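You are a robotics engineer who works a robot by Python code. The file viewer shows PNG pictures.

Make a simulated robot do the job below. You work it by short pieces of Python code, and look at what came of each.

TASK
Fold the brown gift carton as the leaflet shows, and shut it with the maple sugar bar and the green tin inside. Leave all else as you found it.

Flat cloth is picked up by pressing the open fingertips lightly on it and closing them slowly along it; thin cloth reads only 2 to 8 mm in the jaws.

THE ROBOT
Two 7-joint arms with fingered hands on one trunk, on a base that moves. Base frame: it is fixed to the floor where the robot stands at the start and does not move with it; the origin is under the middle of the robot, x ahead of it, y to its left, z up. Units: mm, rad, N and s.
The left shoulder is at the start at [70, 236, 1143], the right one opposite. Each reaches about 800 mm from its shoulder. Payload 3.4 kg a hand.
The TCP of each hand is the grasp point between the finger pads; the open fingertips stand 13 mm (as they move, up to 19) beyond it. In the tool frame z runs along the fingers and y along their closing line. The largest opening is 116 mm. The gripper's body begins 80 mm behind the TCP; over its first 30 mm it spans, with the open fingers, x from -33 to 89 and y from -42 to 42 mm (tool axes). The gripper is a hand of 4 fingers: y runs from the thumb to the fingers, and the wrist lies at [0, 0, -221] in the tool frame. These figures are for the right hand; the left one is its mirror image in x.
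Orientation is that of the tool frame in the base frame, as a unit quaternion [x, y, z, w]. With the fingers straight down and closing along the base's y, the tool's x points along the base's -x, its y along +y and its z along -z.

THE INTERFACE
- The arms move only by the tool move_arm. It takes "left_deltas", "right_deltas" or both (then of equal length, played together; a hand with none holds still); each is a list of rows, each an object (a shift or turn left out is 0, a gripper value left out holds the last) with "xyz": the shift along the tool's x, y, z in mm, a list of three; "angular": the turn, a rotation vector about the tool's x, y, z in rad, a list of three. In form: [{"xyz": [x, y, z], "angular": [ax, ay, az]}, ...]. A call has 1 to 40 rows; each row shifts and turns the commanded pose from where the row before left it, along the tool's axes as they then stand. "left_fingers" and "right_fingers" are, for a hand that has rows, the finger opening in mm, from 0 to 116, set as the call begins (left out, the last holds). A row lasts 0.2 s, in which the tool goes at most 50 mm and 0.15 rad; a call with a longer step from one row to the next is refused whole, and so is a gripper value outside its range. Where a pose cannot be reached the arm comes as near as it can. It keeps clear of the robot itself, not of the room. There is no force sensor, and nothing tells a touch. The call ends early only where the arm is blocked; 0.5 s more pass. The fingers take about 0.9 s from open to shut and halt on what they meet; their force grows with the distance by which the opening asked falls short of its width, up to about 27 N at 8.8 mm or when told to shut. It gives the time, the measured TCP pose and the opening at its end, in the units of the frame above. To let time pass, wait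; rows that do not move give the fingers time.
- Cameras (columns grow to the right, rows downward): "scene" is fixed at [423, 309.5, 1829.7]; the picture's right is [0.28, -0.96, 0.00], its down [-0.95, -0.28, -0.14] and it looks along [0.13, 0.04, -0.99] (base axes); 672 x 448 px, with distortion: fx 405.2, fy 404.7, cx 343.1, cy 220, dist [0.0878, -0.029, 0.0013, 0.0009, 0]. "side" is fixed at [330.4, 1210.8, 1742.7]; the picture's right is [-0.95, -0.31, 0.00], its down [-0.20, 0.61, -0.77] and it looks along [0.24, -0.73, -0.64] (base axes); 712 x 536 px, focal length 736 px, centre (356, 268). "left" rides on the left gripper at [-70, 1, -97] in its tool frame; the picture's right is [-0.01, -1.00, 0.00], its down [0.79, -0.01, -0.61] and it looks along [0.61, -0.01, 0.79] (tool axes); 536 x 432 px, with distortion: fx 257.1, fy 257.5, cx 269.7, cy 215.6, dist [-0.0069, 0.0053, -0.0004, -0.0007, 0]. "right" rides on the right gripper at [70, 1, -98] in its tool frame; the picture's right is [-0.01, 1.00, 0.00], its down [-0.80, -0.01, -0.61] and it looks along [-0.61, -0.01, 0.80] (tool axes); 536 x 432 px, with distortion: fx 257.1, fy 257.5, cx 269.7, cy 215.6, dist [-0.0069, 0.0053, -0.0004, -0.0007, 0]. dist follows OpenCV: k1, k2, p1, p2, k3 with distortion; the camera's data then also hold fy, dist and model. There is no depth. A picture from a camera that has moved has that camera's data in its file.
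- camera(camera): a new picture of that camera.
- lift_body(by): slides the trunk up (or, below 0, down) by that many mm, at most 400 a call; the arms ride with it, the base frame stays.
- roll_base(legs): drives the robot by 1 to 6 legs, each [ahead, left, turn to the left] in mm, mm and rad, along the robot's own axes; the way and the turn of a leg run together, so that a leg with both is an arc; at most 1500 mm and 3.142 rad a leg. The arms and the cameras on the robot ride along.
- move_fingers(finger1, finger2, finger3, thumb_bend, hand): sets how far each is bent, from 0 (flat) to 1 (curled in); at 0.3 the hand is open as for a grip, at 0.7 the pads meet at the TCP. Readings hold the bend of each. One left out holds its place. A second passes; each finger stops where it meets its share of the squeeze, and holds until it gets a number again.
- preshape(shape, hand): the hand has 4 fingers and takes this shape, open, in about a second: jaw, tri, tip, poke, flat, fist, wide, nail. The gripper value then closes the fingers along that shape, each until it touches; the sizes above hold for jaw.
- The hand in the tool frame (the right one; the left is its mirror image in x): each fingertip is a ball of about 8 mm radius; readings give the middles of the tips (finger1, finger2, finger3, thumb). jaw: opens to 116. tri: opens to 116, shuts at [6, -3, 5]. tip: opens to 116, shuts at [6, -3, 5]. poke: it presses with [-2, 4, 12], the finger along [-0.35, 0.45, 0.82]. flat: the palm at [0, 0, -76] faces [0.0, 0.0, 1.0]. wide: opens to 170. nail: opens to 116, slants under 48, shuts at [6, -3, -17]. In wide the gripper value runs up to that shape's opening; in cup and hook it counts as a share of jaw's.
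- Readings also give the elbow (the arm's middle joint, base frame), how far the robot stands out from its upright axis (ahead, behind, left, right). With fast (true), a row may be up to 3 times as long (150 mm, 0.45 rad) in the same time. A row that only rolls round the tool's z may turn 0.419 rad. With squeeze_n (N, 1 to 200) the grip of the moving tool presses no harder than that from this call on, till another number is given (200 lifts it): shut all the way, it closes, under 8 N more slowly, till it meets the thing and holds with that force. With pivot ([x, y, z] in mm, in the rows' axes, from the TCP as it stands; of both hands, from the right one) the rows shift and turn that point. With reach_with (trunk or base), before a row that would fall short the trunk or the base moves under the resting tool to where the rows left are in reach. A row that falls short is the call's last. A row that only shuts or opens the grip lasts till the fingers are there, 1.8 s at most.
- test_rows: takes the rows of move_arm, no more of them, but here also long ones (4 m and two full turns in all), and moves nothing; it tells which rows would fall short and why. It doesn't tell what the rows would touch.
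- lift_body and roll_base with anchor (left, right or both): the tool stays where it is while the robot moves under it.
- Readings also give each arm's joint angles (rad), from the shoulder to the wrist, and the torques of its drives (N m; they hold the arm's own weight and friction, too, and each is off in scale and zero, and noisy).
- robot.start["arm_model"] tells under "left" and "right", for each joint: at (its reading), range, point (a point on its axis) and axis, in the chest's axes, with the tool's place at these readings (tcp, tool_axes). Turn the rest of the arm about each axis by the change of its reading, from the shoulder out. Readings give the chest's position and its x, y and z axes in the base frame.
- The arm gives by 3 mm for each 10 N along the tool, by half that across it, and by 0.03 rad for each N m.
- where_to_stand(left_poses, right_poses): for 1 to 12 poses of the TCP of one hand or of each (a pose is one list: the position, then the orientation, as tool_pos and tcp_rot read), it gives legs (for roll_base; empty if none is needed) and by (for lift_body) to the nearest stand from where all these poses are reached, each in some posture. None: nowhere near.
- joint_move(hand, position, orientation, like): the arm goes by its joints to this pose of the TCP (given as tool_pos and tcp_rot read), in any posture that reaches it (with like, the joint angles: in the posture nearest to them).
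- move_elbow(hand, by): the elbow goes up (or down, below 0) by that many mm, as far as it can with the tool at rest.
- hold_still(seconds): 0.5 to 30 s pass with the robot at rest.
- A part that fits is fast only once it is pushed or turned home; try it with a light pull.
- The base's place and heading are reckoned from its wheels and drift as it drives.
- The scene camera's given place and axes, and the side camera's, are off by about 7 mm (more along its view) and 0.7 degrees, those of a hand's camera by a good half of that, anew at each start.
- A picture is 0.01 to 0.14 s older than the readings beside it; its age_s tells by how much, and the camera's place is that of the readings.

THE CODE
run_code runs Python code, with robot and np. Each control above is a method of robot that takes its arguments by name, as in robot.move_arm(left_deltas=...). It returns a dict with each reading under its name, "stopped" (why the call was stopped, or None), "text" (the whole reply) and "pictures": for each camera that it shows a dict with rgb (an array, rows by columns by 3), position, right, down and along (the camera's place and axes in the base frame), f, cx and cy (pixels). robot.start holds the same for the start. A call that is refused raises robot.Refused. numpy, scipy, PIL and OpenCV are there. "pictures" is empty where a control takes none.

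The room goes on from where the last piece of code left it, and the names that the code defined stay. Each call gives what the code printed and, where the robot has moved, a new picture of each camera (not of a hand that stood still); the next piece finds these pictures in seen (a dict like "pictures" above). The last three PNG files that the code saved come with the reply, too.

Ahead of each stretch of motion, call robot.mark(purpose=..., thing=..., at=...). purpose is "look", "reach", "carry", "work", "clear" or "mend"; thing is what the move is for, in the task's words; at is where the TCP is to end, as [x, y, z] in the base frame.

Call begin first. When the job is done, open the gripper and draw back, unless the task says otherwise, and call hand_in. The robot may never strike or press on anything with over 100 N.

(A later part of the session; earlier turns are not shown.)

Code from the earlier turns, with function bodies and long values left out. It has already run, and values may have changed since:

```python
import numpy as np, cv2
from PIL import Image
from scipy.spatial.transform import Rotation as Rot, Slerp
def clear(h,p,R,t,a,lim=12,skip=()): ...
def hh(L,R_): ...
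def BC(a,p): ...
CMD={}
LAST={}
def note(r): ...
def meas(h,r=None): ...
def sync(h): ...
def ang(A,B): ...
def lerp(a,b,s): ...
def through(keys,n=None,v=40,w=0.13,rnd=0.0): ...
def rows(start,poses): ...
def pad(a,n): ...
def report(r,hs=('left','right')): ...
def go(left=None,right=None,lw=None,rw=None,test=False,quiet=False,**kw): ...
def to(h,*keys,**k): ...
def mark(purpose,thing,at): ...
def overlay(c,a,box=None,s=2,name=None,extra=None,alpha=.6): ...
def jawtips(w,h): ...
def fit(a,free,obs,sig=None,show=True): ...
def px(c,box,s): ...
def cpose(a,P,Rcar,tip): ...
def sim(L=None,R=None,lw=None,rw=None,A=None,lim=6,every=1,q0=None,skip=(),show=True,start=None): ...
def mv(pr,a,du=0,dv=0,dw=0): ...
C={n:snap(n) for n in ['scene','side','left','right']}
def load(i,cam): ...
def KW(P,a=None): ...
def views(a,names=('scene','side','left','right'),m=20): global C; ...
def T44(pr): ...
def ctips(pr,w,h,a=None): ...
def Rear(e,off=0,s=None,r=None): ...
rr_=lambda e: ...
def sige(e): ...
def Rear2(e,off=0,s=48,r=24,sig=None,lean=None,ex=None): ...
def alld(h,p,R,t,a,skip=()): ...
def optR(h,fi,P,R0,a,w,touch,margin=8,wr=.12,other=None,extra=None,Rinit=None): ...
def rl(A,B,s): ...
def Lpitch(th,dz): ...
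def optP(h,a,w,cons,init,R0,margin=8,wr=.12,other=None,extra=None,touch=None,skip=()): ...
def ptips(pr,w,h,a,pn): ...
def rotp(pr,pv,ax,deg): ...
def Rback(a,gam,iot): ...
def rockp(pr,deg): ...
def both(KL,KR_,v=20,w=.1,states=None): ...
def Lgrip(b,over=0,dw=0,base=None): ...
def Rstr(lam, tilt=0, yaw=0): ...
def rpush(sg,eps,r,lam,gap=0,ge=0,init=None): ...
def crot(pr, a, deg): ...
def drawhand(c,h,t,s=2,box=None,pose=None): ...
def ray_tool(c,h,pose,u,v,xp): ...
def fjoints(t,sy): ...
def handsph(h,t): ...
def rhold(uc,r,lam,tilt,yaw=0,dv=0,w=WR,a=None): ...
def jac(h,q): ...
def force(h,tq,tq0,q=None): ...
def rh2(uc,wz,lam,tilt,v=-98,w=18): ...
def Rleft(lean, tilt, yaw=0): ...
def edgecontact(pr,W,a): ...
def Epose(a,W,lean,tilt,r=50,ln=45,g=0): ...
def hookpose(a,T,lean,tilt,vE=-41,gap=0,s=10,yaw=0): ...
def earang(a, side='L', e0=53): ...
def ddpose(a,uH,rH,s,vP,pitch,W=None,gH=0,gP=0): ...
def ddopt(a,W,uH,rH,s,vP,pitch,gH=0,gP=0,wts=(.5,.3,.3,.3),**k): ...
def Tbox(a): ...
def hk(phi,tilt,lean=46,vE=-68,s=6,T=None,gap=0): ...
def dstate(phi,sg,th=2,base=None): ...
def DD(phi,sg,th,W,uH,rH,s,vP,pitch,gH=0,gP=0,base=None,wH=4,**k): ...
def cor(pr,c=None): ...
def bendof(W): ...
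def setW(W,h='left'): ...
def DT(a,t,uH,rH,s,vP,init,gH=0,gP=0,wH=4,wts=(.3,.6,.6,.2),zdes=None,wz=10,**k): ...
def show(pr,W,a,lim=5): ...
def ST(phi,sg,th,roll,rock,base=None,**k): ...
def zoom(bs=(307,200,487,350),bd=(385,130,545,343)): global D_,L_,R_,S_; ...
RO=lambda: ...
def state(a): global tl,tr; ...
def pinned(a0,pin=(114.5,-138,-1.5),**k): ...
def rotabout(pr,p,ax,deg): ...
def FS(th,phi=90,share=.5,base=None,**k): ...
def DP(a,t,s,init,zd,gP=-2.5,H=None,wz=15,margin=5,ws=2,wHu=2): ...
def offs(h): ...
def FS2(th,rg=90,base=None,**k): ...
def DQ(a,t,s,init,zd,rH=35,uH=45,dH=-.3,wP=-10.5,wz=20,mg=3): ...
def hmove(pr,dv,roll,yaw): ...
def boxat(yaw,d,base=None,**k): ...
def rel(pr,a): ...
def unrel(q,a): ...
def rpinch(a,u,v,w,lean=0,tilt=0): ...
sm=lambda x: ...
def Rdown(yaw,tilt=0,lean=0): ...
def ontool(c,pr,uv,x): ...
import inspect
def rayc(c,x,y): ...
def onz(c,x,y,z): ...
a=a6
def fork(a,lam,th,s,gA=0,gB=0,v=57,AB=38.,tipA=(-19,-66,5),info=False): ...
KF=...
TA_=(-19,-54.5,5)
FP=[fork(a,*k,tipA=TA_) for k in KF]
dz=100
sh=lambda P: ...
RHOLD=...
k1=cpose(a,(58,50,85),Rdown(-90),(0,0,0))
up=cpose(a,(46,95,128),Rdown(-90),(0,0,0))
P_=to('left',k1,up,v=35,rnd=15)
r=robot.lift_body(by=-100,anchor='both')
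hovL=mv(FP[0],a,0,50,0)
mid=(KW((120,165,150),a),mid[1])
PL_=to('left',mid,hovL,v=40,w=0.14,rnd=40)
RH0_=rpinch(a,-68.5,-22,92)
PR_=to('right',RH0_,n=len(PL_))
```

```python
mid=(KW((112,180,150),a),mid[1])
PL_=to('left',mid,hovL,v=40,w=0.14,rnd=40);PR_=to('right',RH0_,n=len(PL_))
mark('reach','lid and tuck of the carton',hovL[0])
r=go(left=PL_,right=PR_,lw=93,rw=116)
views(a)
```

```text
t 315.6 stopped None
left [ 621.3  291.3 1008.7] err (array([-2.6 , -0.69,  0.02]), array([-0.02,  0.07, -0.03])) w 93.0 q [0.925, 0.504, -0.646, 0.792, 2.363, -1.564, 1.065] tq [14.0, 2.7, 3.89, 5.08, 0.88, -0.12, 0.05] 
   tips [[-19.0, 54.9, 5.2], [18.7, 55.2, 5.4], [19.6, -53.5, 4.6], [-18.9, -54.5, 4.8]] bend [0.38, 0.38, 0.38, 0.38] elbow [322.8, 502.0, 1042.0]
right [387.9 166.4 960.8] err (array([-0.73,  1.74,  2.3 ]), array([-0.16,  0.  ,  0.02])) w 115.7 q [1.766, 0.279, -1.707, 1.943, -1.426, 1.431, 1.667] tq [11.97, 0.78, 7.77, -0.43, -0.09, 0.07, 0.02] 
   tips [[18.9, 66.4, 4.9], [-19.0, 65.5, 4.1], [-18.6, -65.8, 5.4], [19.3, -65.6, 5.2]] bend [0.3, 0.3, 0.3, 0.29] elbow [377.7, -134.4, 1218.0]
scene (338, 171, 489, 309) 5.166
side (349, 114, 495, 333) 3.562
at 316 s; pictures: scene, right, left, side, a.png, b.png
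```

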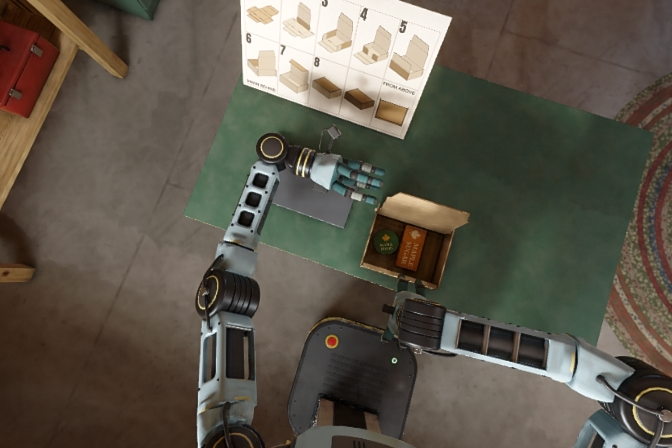

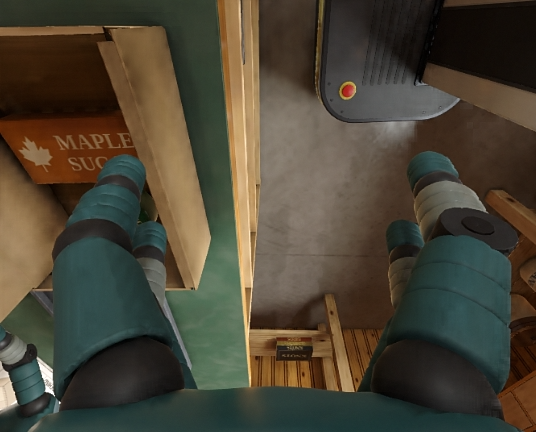

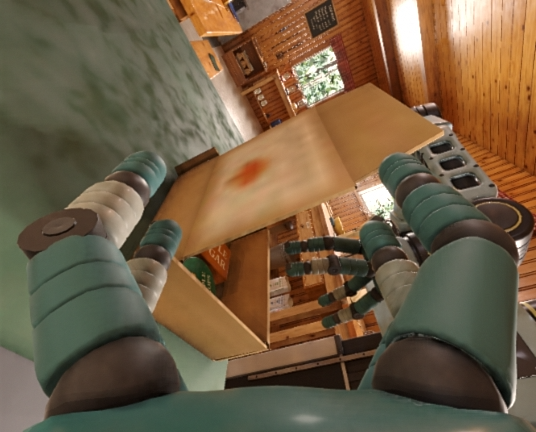

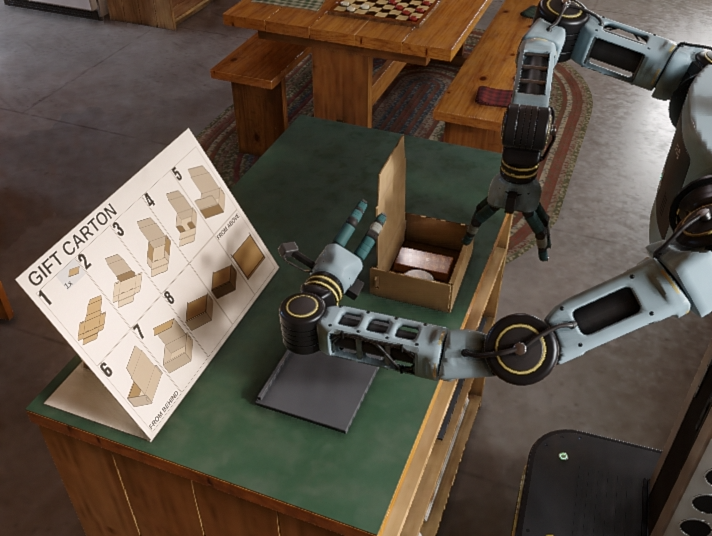

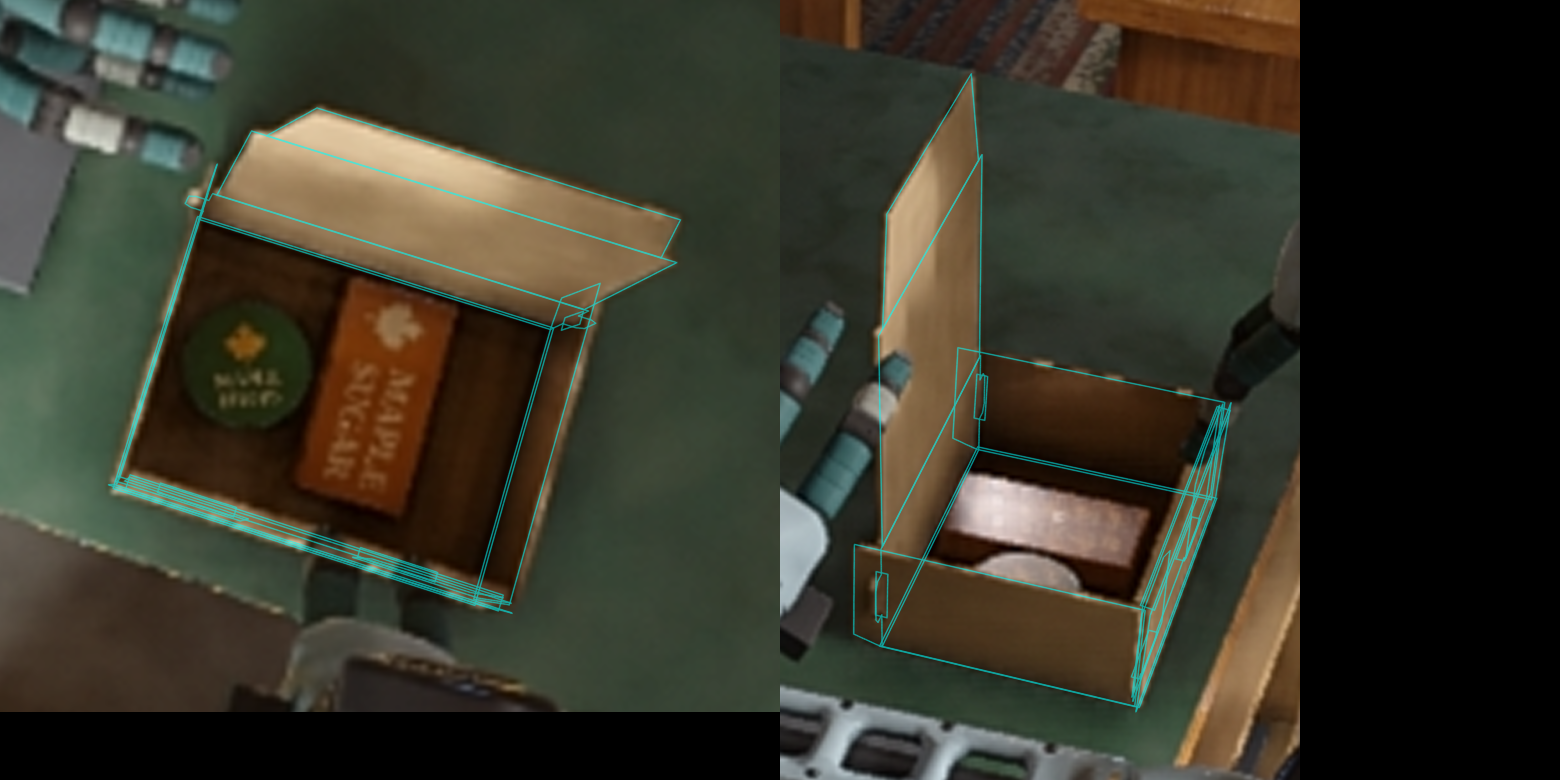

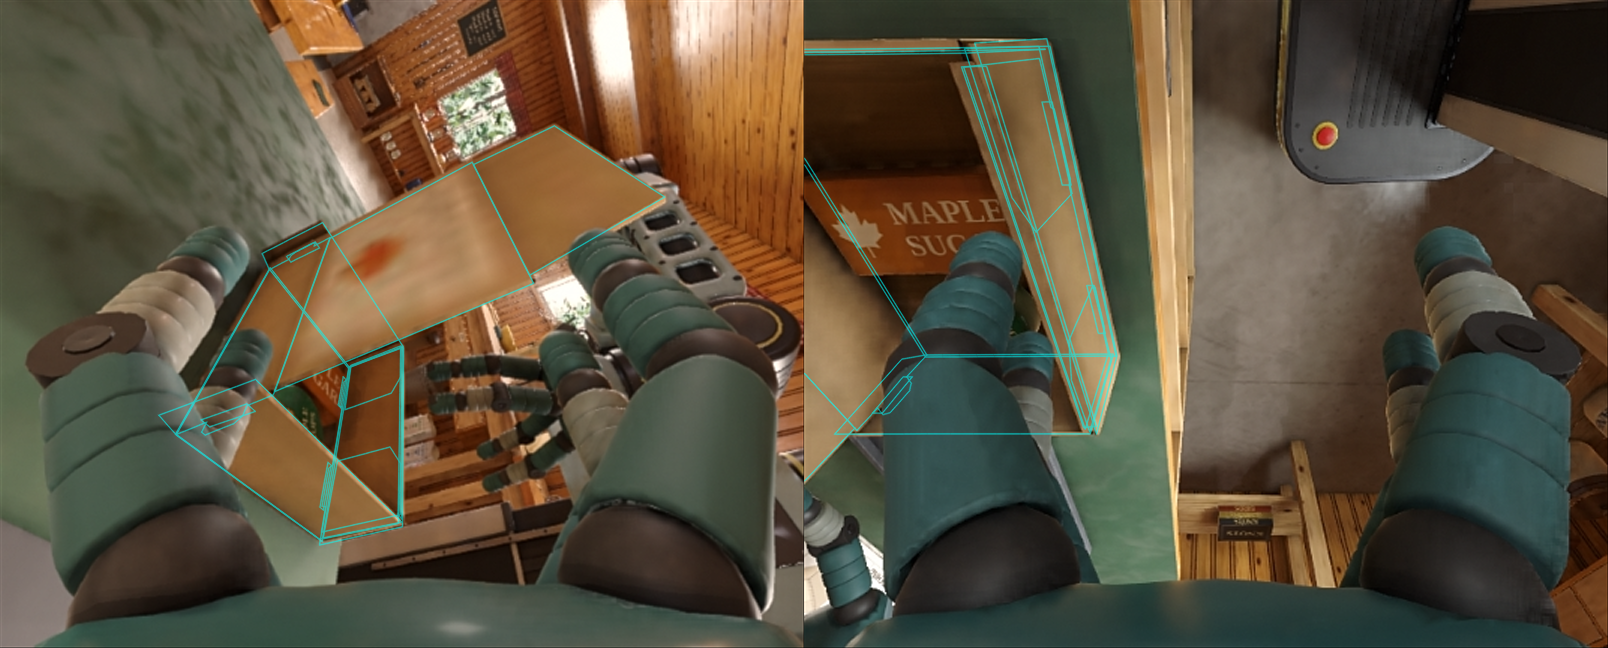

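```python
cr=C['right'];cl=C['left']
Image.fromarray(np.hstack([overlay(cr,None,(80,15,230,305),3.6),overlay(cl,None,(230,70,460,360),3.6)])).save('a.png')
Image.fromarray(np.hstack([overlay(cr,None,(85,18,175,78),8),overlay(cr,None,(140,245,230,305),8)])).save('b.png')
print(BC(a,cr['position']),BC(a,cl['position']))
```

```text
[-69.7 -90.7 195.5] [225.6 207.1 176. ]
at 316 s; pictures: a.png, b.png
```

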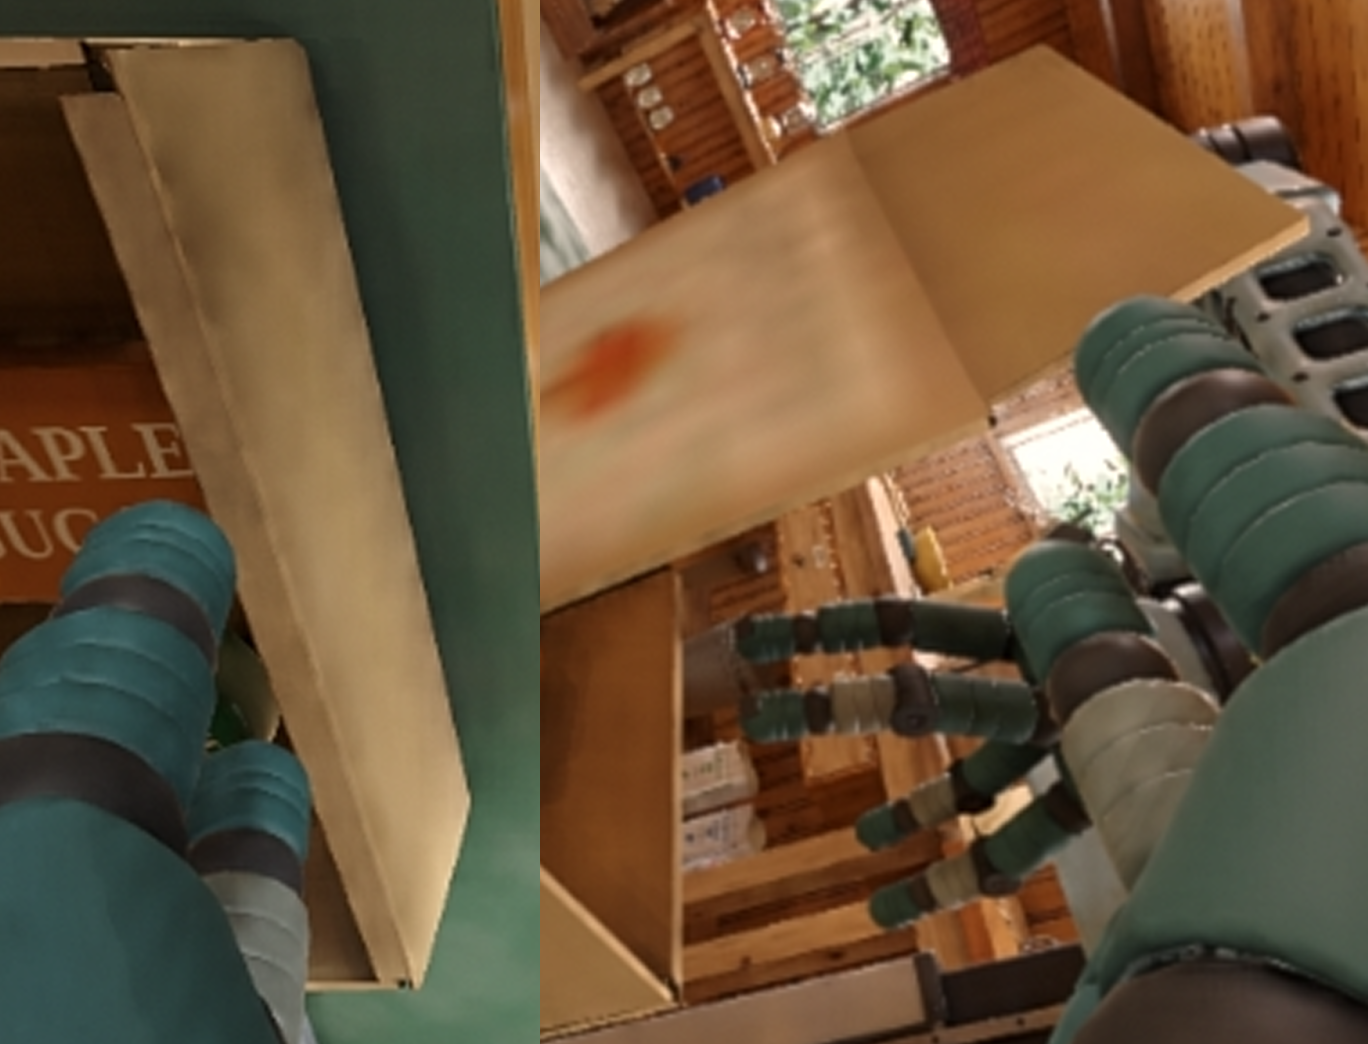

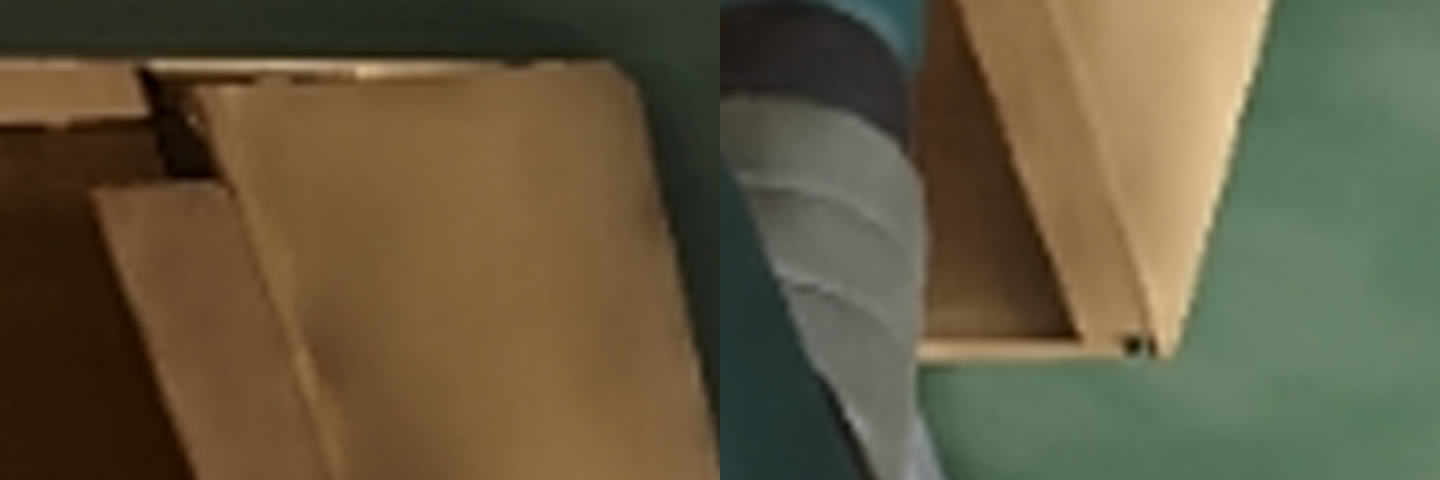

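```python
for w in (64,65.5,67):
    print(w,[BC(a,onz(cr,x,y,861.5+w)).round(1).tolist() for x,y in [(96.5,41.5),(112.75,40.75),(185,287.5),(193.75,287),(85+150/8,18+118/8),(85+140/8,18+68/8)]])
print([BC(a,onz(cr,x,y,861.5-2)).round(1).tolist() for x,y in [(85+640/8,18+88/8),(80+470/3.6,15+797/3.6)]])
Lq=px(cl,(230-540/3.6,70),3.6)
obs=[Lq(('tuck',372,-66,-3),1045,43),Lq(('tuck',372,66,-3),1306,216),Lq(('tuck',372,66,0),1308,232),Lq(('lid',317.5,83,-3),988,413),Lq(('lid',317.5,-83,-3),845,130)]
a7=fit(a,['lid','tuck'],obs)
```

```text
64 [[5.6, -84.2, 64.0], [-1.5, -84.3, 64.0], [4.2, 83.8, 64.0], [-3.2, 83.1, 64.0], [1.2, -87.1, 64.0], [0.9, -89.2, 64.0]]
65.5 [[4.7, -84.2, 65.5], [-2.2, -84.4, 65.5], [3.3, 81.8, 65.5], [-4.0, 81.1, 65.5], [0.4, -87.2, 65.5], [0.1, -89.2, 65.5]]
67 [[3.9, -84.3, 67.0], [-3.0, -84.5, 67.0], [2.5, 79.8, 67.0], [-4.7, 79.2, 67.0], [-0.4, -87.2, 67.0], [-0.7, -89.3, 67.0]]
[[-2.3, -86.7, -2.0], [-3.7, 86.8, -2.0]]
{'lid': '0.1+-0.6', 'tuck': '0.4+-0.9'} cam shifts [ 0.  -0.6  0.9]
[(('tuck', 372, -66, -3), [-0.9, 1.0]), (('tuck', 372, 66, -3), [0.1, -0.3]), (('tuck', 372, 66, 0), [0.1, 0.0]), (('lid', 317.5, 83, -3), [0.3, 0.2]), (('lid', 317.5, -83, -3), [-0.7, -0.3])]
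at 316 s; pictures: none, as the robot has not moved
```

```python
a7['lid']=0.0;a7['tuck']=0.0;a=a7
fl=offs('left');fr=offs('right')
F0=fork(a,0,0,20,7,7,tipA=TA_)
RHOLD=rpinch(a,-66.8,-21,68.5)
tqR0=LAST['right_joint torques'];tqL0=LAST['left_joint torques']
PL_=to('left',fl(F0),n=5);PR_=to('right',fr(rpinch(a,-66.8,-21,75)),n=3)+through([fr(rpinch(a,-66.8,-21,75)),fr(RHOLD)],n=2)
print(len(PL_),len(PR_))
mark('reach','lid and tuck of the carton',F0[0])
r=go(left=PL_,right=PR_)
print(force('right',LAST['right_joint torques'],tqR0),BC(a,meas('right')[0]),meas('left')[0]-F0[0])
views(a)
```

```text
5 5
t 317.9 stopped None
left [ 622.8  242.  1009.8] err (array([-2.53, -0.69,  0.53]), array([ 0.35,  0.22, -0.22])) w 93.0 q [0.897, 0.45, -0.651, 0.888, 2.325, -1.452, 1.084] tq [14.47, 2.09, 4.05, 5.19, 0.88, -0.12, 0.02] 
   tips [[-19.0, 54.9, 5.2], [18.7, 55.2, 5.4], [19.6, -53.5, 4.6], [-18.9, -54.5, 4.8]] bend [0.38, 0.38, 0.38, 0.38] elbow [325.5, 486.0, 1032.5]
right [389.4 164.8 936.5] err (array([-1.7 ,  0.92,  3.8 ]), array([-0.09, -0.4 , -0.05])) w 115.7 q [1.73, 0.281, -1.751, 1.95, -1.487, 1.388, 1.676] tq [10.57, 0.46, 5.85, -0.25, -0.02, -0.31, -0.02] 
   tips [[18.9, 66.4, 4.9], [-19.0, 65.5, 4.1], [-19.1, -66.5, 4.0], [18.6, -65.7, 5.0]] bend [0.3, 0.3, 0.3, 0.3] elbow [380.0, -138.0, 1213.6]
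(array([ 0.2,  1. , -6.3]), array([109.,  95.,  38.]), array([ 0.4,  0.2, -0.3,  0. ,  0. , -0. , -0. ])) [-67.7 -21.8  75. ] [ 0.1 -0.   0.5]
scene (338, 172, 489, 309) 5.166
side (349, 114, 495, 333) 3.562
at 318 s; pictures: scene, right, left, side, a.png, b.png
```

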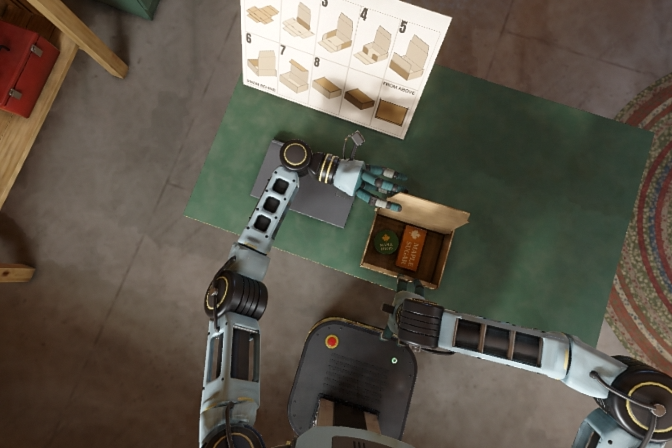

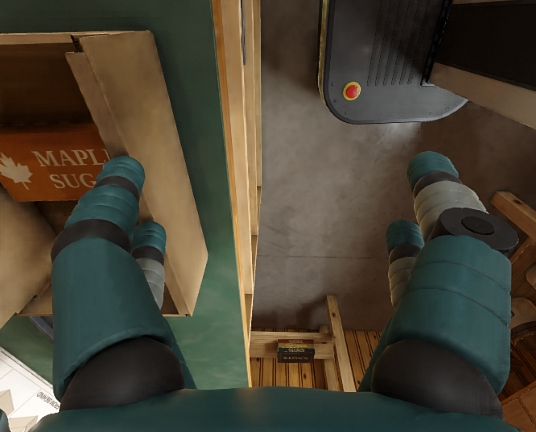

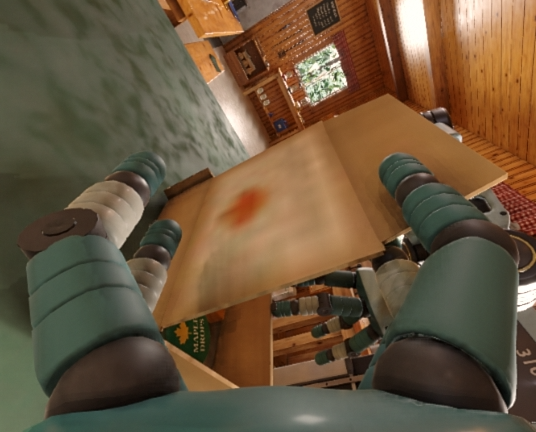

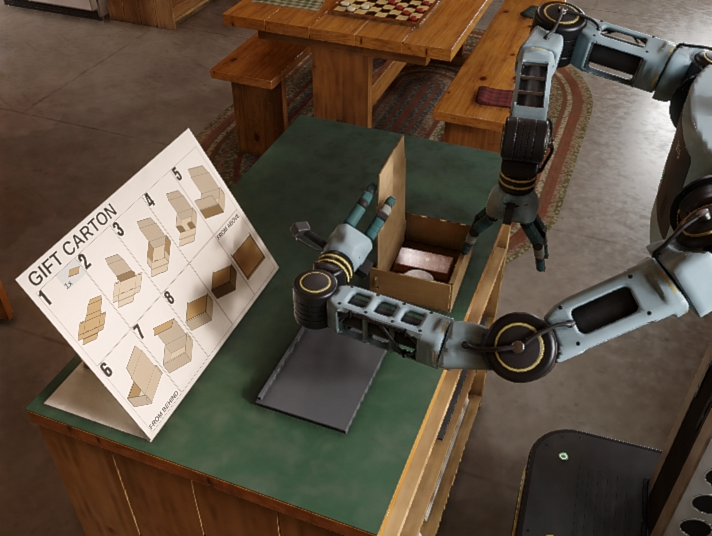

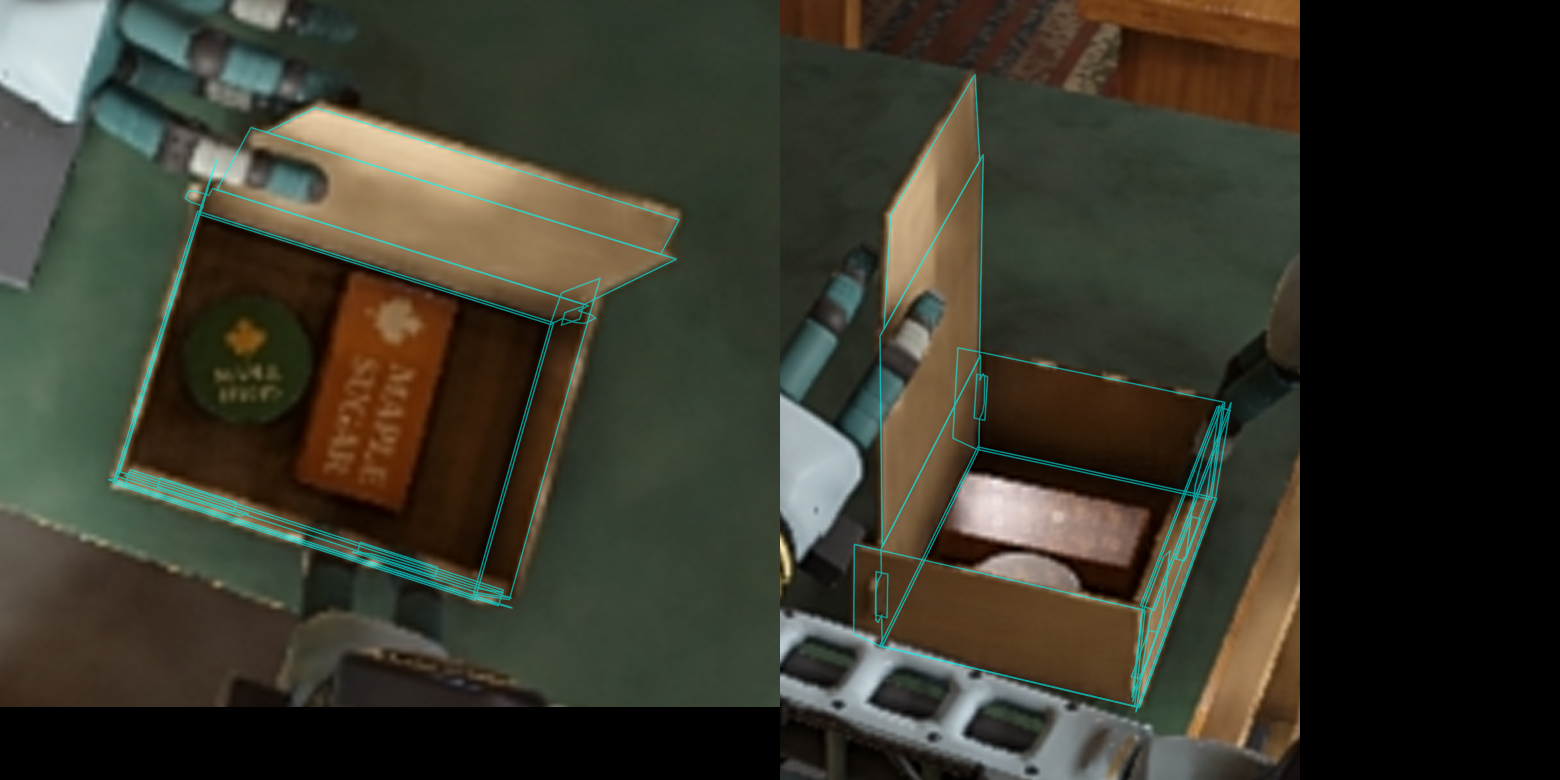

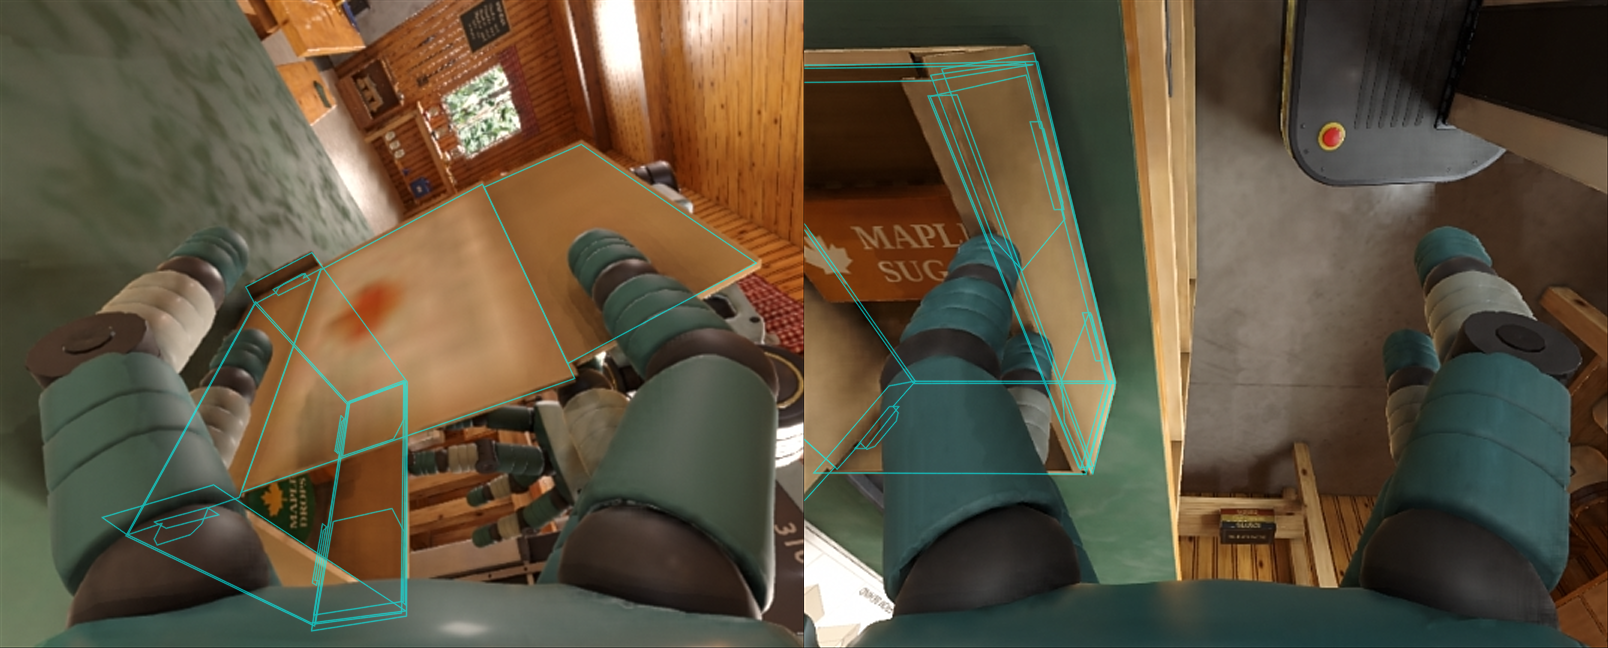

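```python
crp=cr;cr=C['right']
Image.fromarray(np.hstack([overlay(cr,None,(55,18,165,88),7),overlay(cr,None,(130,260,240,330),7)])).save('b.png')
print(BC(a,cr['position']),cr['age_s'])
tqR1=LAST['right_joint torques']
```

```text
[-68.6 -96.  171.6] 0.092
at 318 s; pictures: b.png
```

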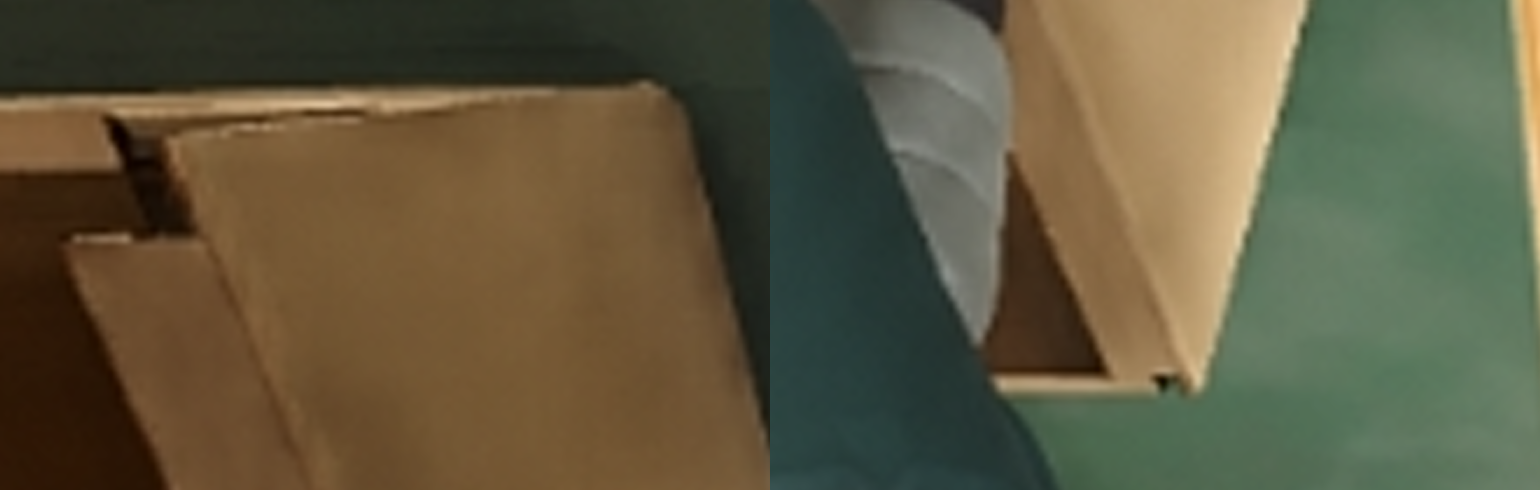

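```python
q=lambda x,y:(55+x/7,18+y/7) if x<770 else (130+(x-770)/7,260+y/7)
for w in (62.5,64,65.5):
    print(w,[BC(a,onz(cr,*q(x,y),861.5+w)).round(1).tolist() for x,y in [(65,243),(203,237),(1112,375),(1178,372),(130,172),(105,118)]])
print([BC(a,onz(cr,x,y,861.5-2)).round(1).tolist() for x,y in [q(683,105),(1115/1.5-536,382/1.5)]])
print(LAST['right_tool_pos'],LAST['right_tcp_rot'],cr['position'],cr['along'],crp['position'],crp['along'])
print(Rot.from_matrix(np.c_[cr['right'],cr['down'],cr['along']]@np.c_[crp['right'],crp['down'],crp['along']].T).as_rotvec()*57.3)
```

```text
62.5 [[8.2, -86.6, 62.5], [0.9, -86.8, 62.5], [7.1, 84.8, 62.5], [-0.4, 84.1, 62.5], [3.3, -89.6, 62.5], [3.4, -91.8, 62.5]]
64 [[7.2, -86.7, 64.0], [-0.1, -86.9, 64.0], [6.1, 82.3, 64.0], [-1.4, 81.6, 64.0], [2.3, -89.7, 64.0], [2.4, -91.9, 64.0]]
65.5 [[6.1, -86.8, 65.5], [-1.0, -87.0, 65.5], [5.0, 79.8, 65.5], [-2.3, 79.2, 65.5], [1.3, -89.8, 65.5], [1.5, -91.9, 65.5]]
[[-0.6, -89.4, -2.0], [-1.3, 87.3, -2.0]]
[389.4, 164.8, 936.5] [-0.697, 0.718, -0.002, 0.003] [ 386.4   90.6 1033.1] [ 0.   0.6 -0.8] [ 385.4   96.  1057. ] [ 0.   0.6 -0.8]
[ 0.5 -0.4 -0.2]
at 318 s; pictures: none, as the robot has not moved
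```

```python
from scipy.interpolate import PchipInterpolator
def forkpath(a,keys,n,ez=True):
    K_=np.array(keys,float);Ps=[fork(a,*k,tipA=TA_) for k in K_]
    t=np.r_[0,np.cumsum([max(ang(p[1],q_[1])/0.13 if False else np.linalg.norm(Rot.from_matrix(p[1].T@q_[1]).as_rotvec())/0.13,np.linalg.norm(p[0]-q_[0])/16) for p,q_ in zip(Ps[:-1],Ps[1:])])]
    f=PchipInterpolator(t/t[-1],K_,axis=0);x=np.arange(1,n+1)/n
    if ez: x=0.65*x+0.35*(3*x*x-2*x**3)
    ks=f(x);return [fork(a,*k,tipA=TA_) for k in ks],[dict(a,lid=k[0],tuck=k[1]) for k in ks],ks
fl=offs('left')
keys=[(0,0,20,7,7),(0,0,21,1,1),(1,25,23,1,1),(4,50,26,1,1),(11,75,29,1,1),(24,97,31,0.7,1)]
P_,As,ks=forkpath(a,keys,21)
sim(L=P_,lw=93,A=As,lim=3,every=2)
PL_=[fl(p) for p in P_]
PR_=[mv(CMD['right'],a,0,0,-d) for d in (0.7,1.4)];PR_=pad(PR_,len(PL_))
go(left=PL_,right=PR_,test=True);
```

```text
0 L q[0.9 0.4 -0.6 0.8 2.3 -1.5 0.9] []
 2 L q[1.0 0.4 -0.6 0.7 2.3 -1.5 0.7] ['lid:f3m 2.1(in)', 'tuck:f4m 1.7(out)']
 4 L q[1.0 0.4 -0.6 0.7 2.3 -1.5 0.6] ['lid:f3m 0.5(in)', 'tuck:f4m -0.2(out)']
 6 L q[1.0 0.4 -0.6 0.7 2.3 -1.5 0.5] ['lid:f3m 0.4(in)', 'tuck:f4m -0.1(out)']
 8 L q[1.0 0.4 -0.6 0.8 2.2 -1.5 0.3] ['lid:f3m 0.5(in)', 'tuck:f4m 0.0(out)']
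10 L q[0.9 0.4 -0.5 0.9 2.2 -1.5 0.1] ['lid:f3m 0.5(in)', 'tuck:f4m 0.1(out)']
12 L q[0.9 0.4 -0.5 1.0 2.2 -1.5 -0.1] ['lid:f3m 0.5(in)', 'tuck:f4m 0.3(out)']
14 L q[0.8 0.5 -0.4 1.1 2.2 -1.4 -0.2] ['lid:f3m 0.5(in)', 'tuck:f4m 0.4(out)']
16 L q[0.8 0.5 -0.4 1.2 2.2 -1.4 -0.4] ['lid:f3m 0.4(in)', 'tuck:f4m 0.5(out)']
18 L q[0.7 0.5 -0.4 1.4 2.2 -1.4 -0.5] ['lid:f3m 0.4(in)', 'tuck:f4m 0.5(out)']
20 L q[0.6 0.5 -0.3 1.4 2.2 -1.4 -0.7] ['lid:f3m 0.4(in)', 'tuck:f4m 0.5(out)']
21 rows: every row is in reach
left fingertips at the last pose, as now bent (base frame): [[573.0, 239.0, 1122.0], [605.0, 238.0, 1102.0], [546.0, 239.0, 1010.0], [513.0, 240.0, 1030.0]]
right fingertips at the last pose, as now bent (base frame): [[324.0, 148.0, 928.0], [325.0, 186.0, 930.0], [457.0, 182.0, 930.0], [456.0, 145.0, 929.0]]
at 318 s; pictures: scene, side
```

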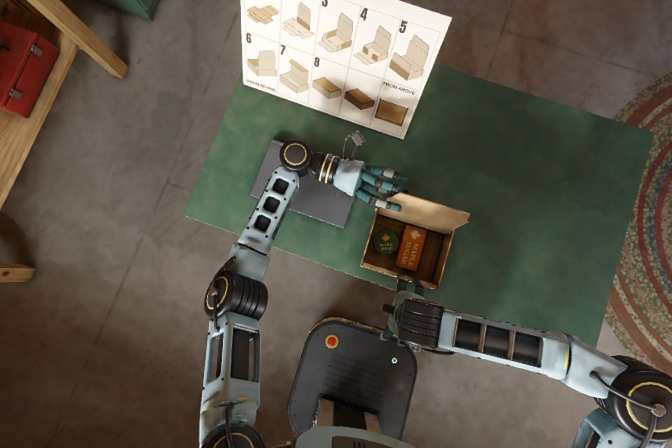

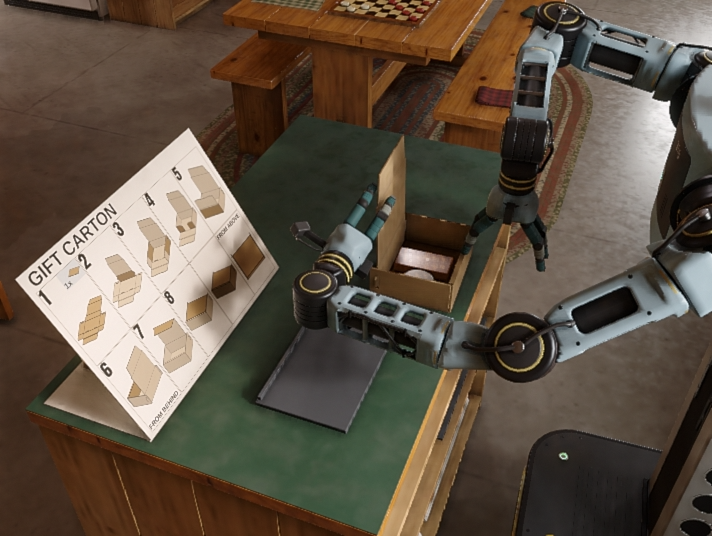

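```python
keys=[(0,0,20,7,7),(0,0,21,1,1),(1,25,23,1,1),(5,55,26.5,1,1)]
P_,As,ks=forkpath(a,keys,13)
PL_=[fl(p) for p in P_];PR_=pad([mv(CMD['right'],a,0,0,-d) for d in (0.7,1.4)],len(PL_))
mark('work','tuck flap of the lid',P_[-1][0])
r=go(left=PL_,right=PR_)
print(force('right',LAST['right_joint torques'],tqR0),meas('left')[0]-P_[-1][0])
views(As[-1])
```

```text
t 321.3 stopped None
left [ 625.3  240.7 1061.6] err (array([-3.62, -1.89,  0.33]), array([-0.04,  0.21,  0.06])) w 92.0 q [0.897, 0.435, -0.506, 0.997, 2.222, -1.45, -0.028] tq [16.01, 1.9, 4.47, 5.47, 1.01, 0.1, -0.11] 
   tips [[-19.0, 54.9, 5.2], [18.7, 55.2, 5.4], [18.5, -56.3, 3.9], [-19.4, -54.5, 5.1]] bend [0.38, 0.38, 0.37, 0.39] elbow [324.1, 488.8, 1034.2]
right [391.2 165.5 936. ] err (array([0.1 , 1.62, 4.7 ]), array([-0.01, -0.49,  0.03])) w 115.6 q [1.73, 0.281, -1.752, 1.948, -1.489, 1.386, 1.672] tq [10.07, -0.17, 4.73, -0.2, 0.12, 0.03, 0.01] 
   tips [[18.9, 66.4, 4.9], [-19.0, 65.5, 4.1], [-19.1, -66.5, 4.0], [18.7, -67.9, 5.1]] bend [0.3, 0.3, 0.3, 0.25] elbow [380.0, -138.0, 1213.6]
(array([-0.3,  0.6, -8.5]), array([-118.,   74.,    7.]), array([ 0.6, -0.4, -0.4, -0.2,  0. , -0. , -0. ])) [-1.1 -1.2 -0.2]
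scene (338, 181, 487, 309) 5.235
side (349, 134, 495, 333) 3.92
at 322 s; pictures: scene, left, side, a.png, b.png
```

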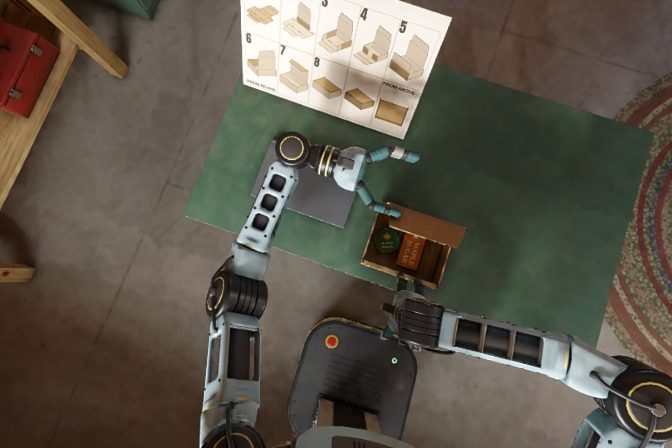

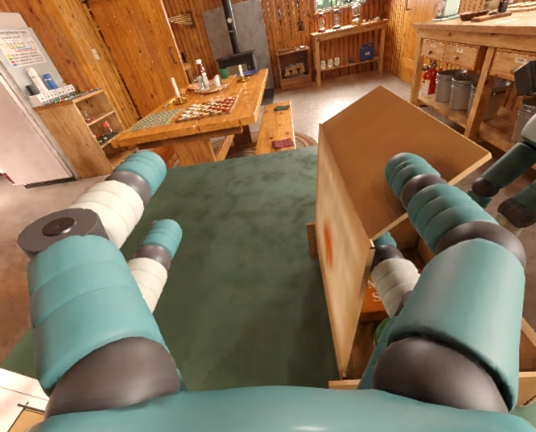

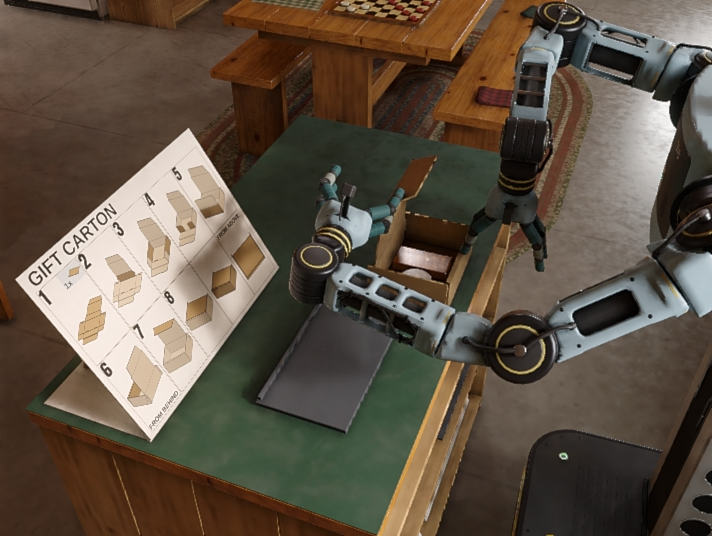

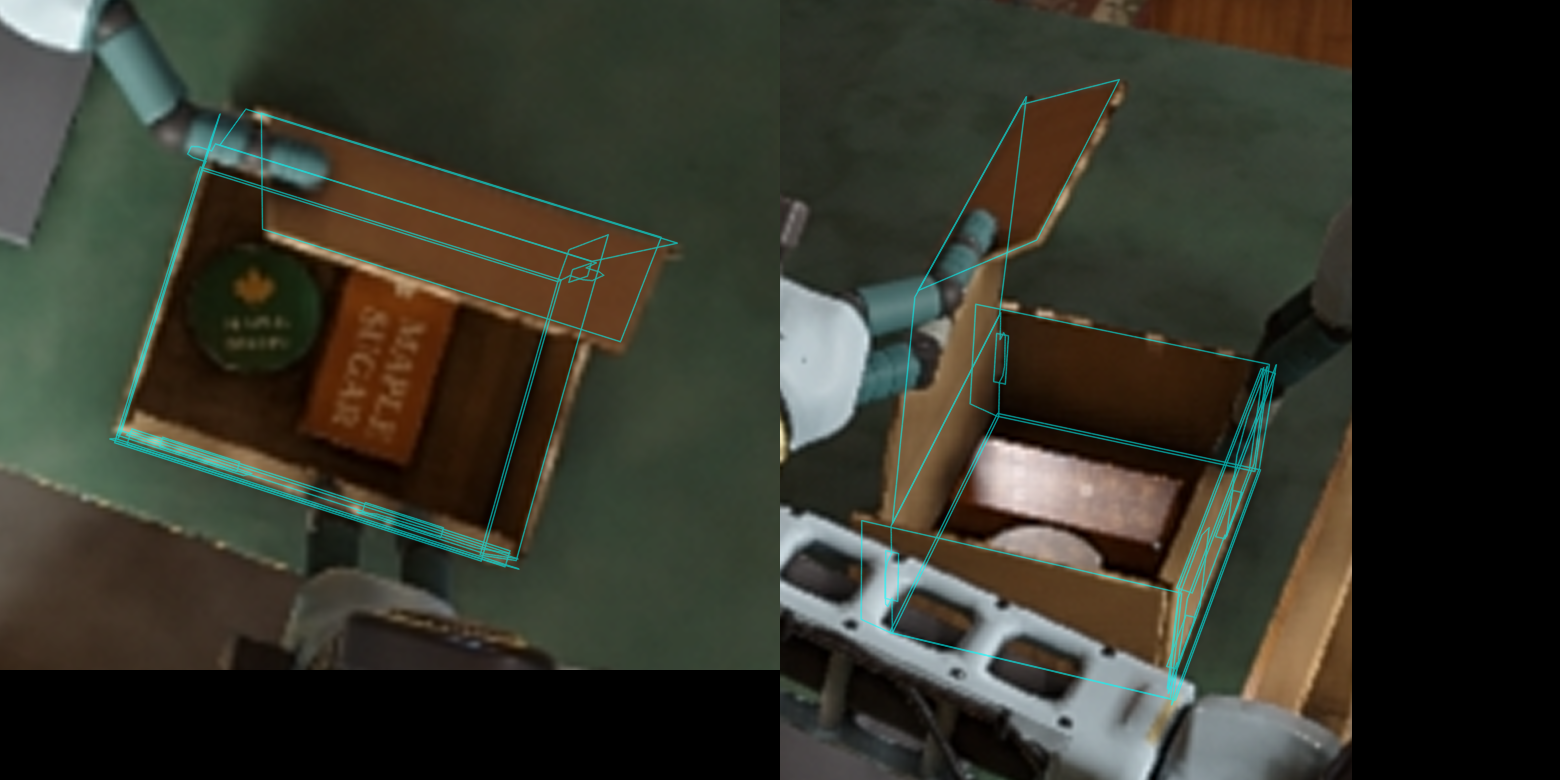

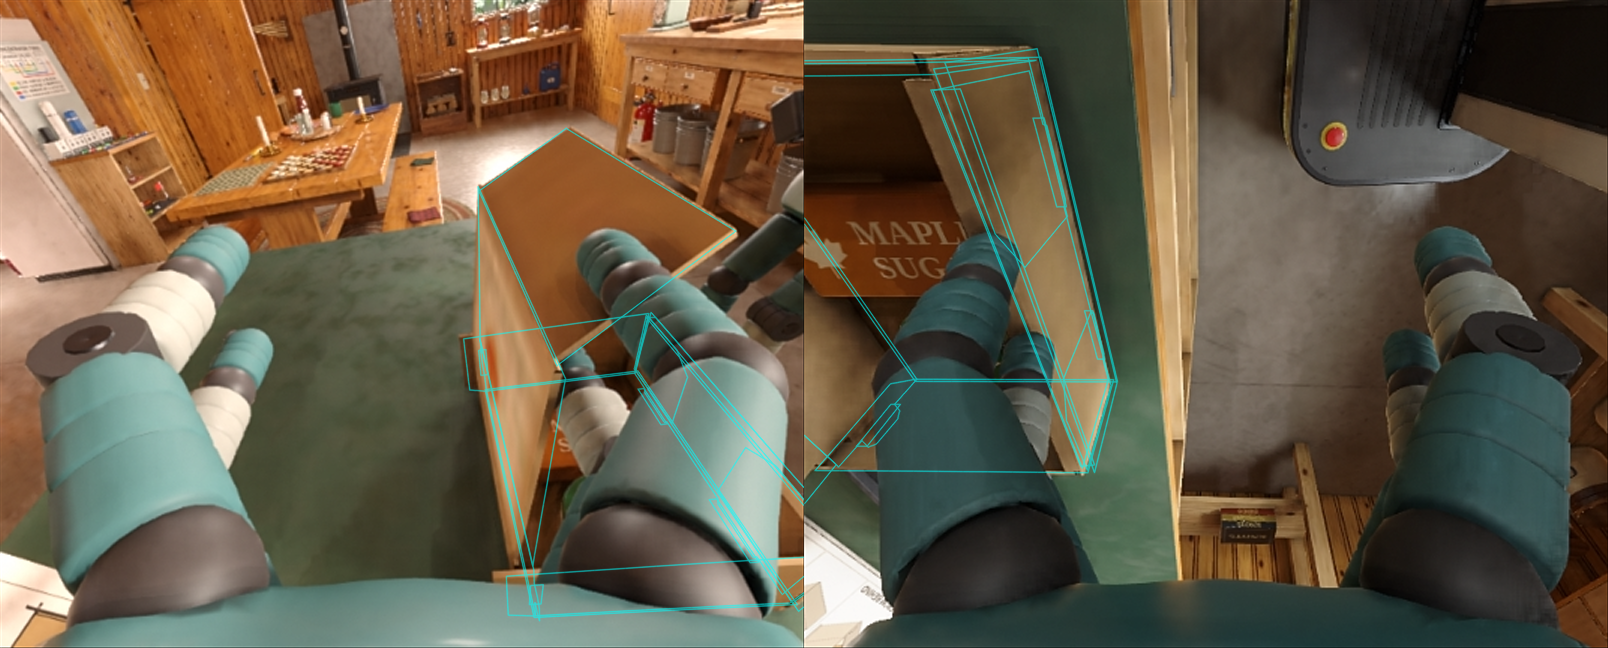

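```python
zoom((330,185,490,305),(355,140,495,330))
cl=C['left'];cr=C['right']
Image.fromarray(np.hstack([overlay(cl,None,(290,70,536,420),3),overlay(cr,None,(40,20,240,370),3)])).save('b.png')
```

```text
at 322 s; pictures: a.png, b.png
```

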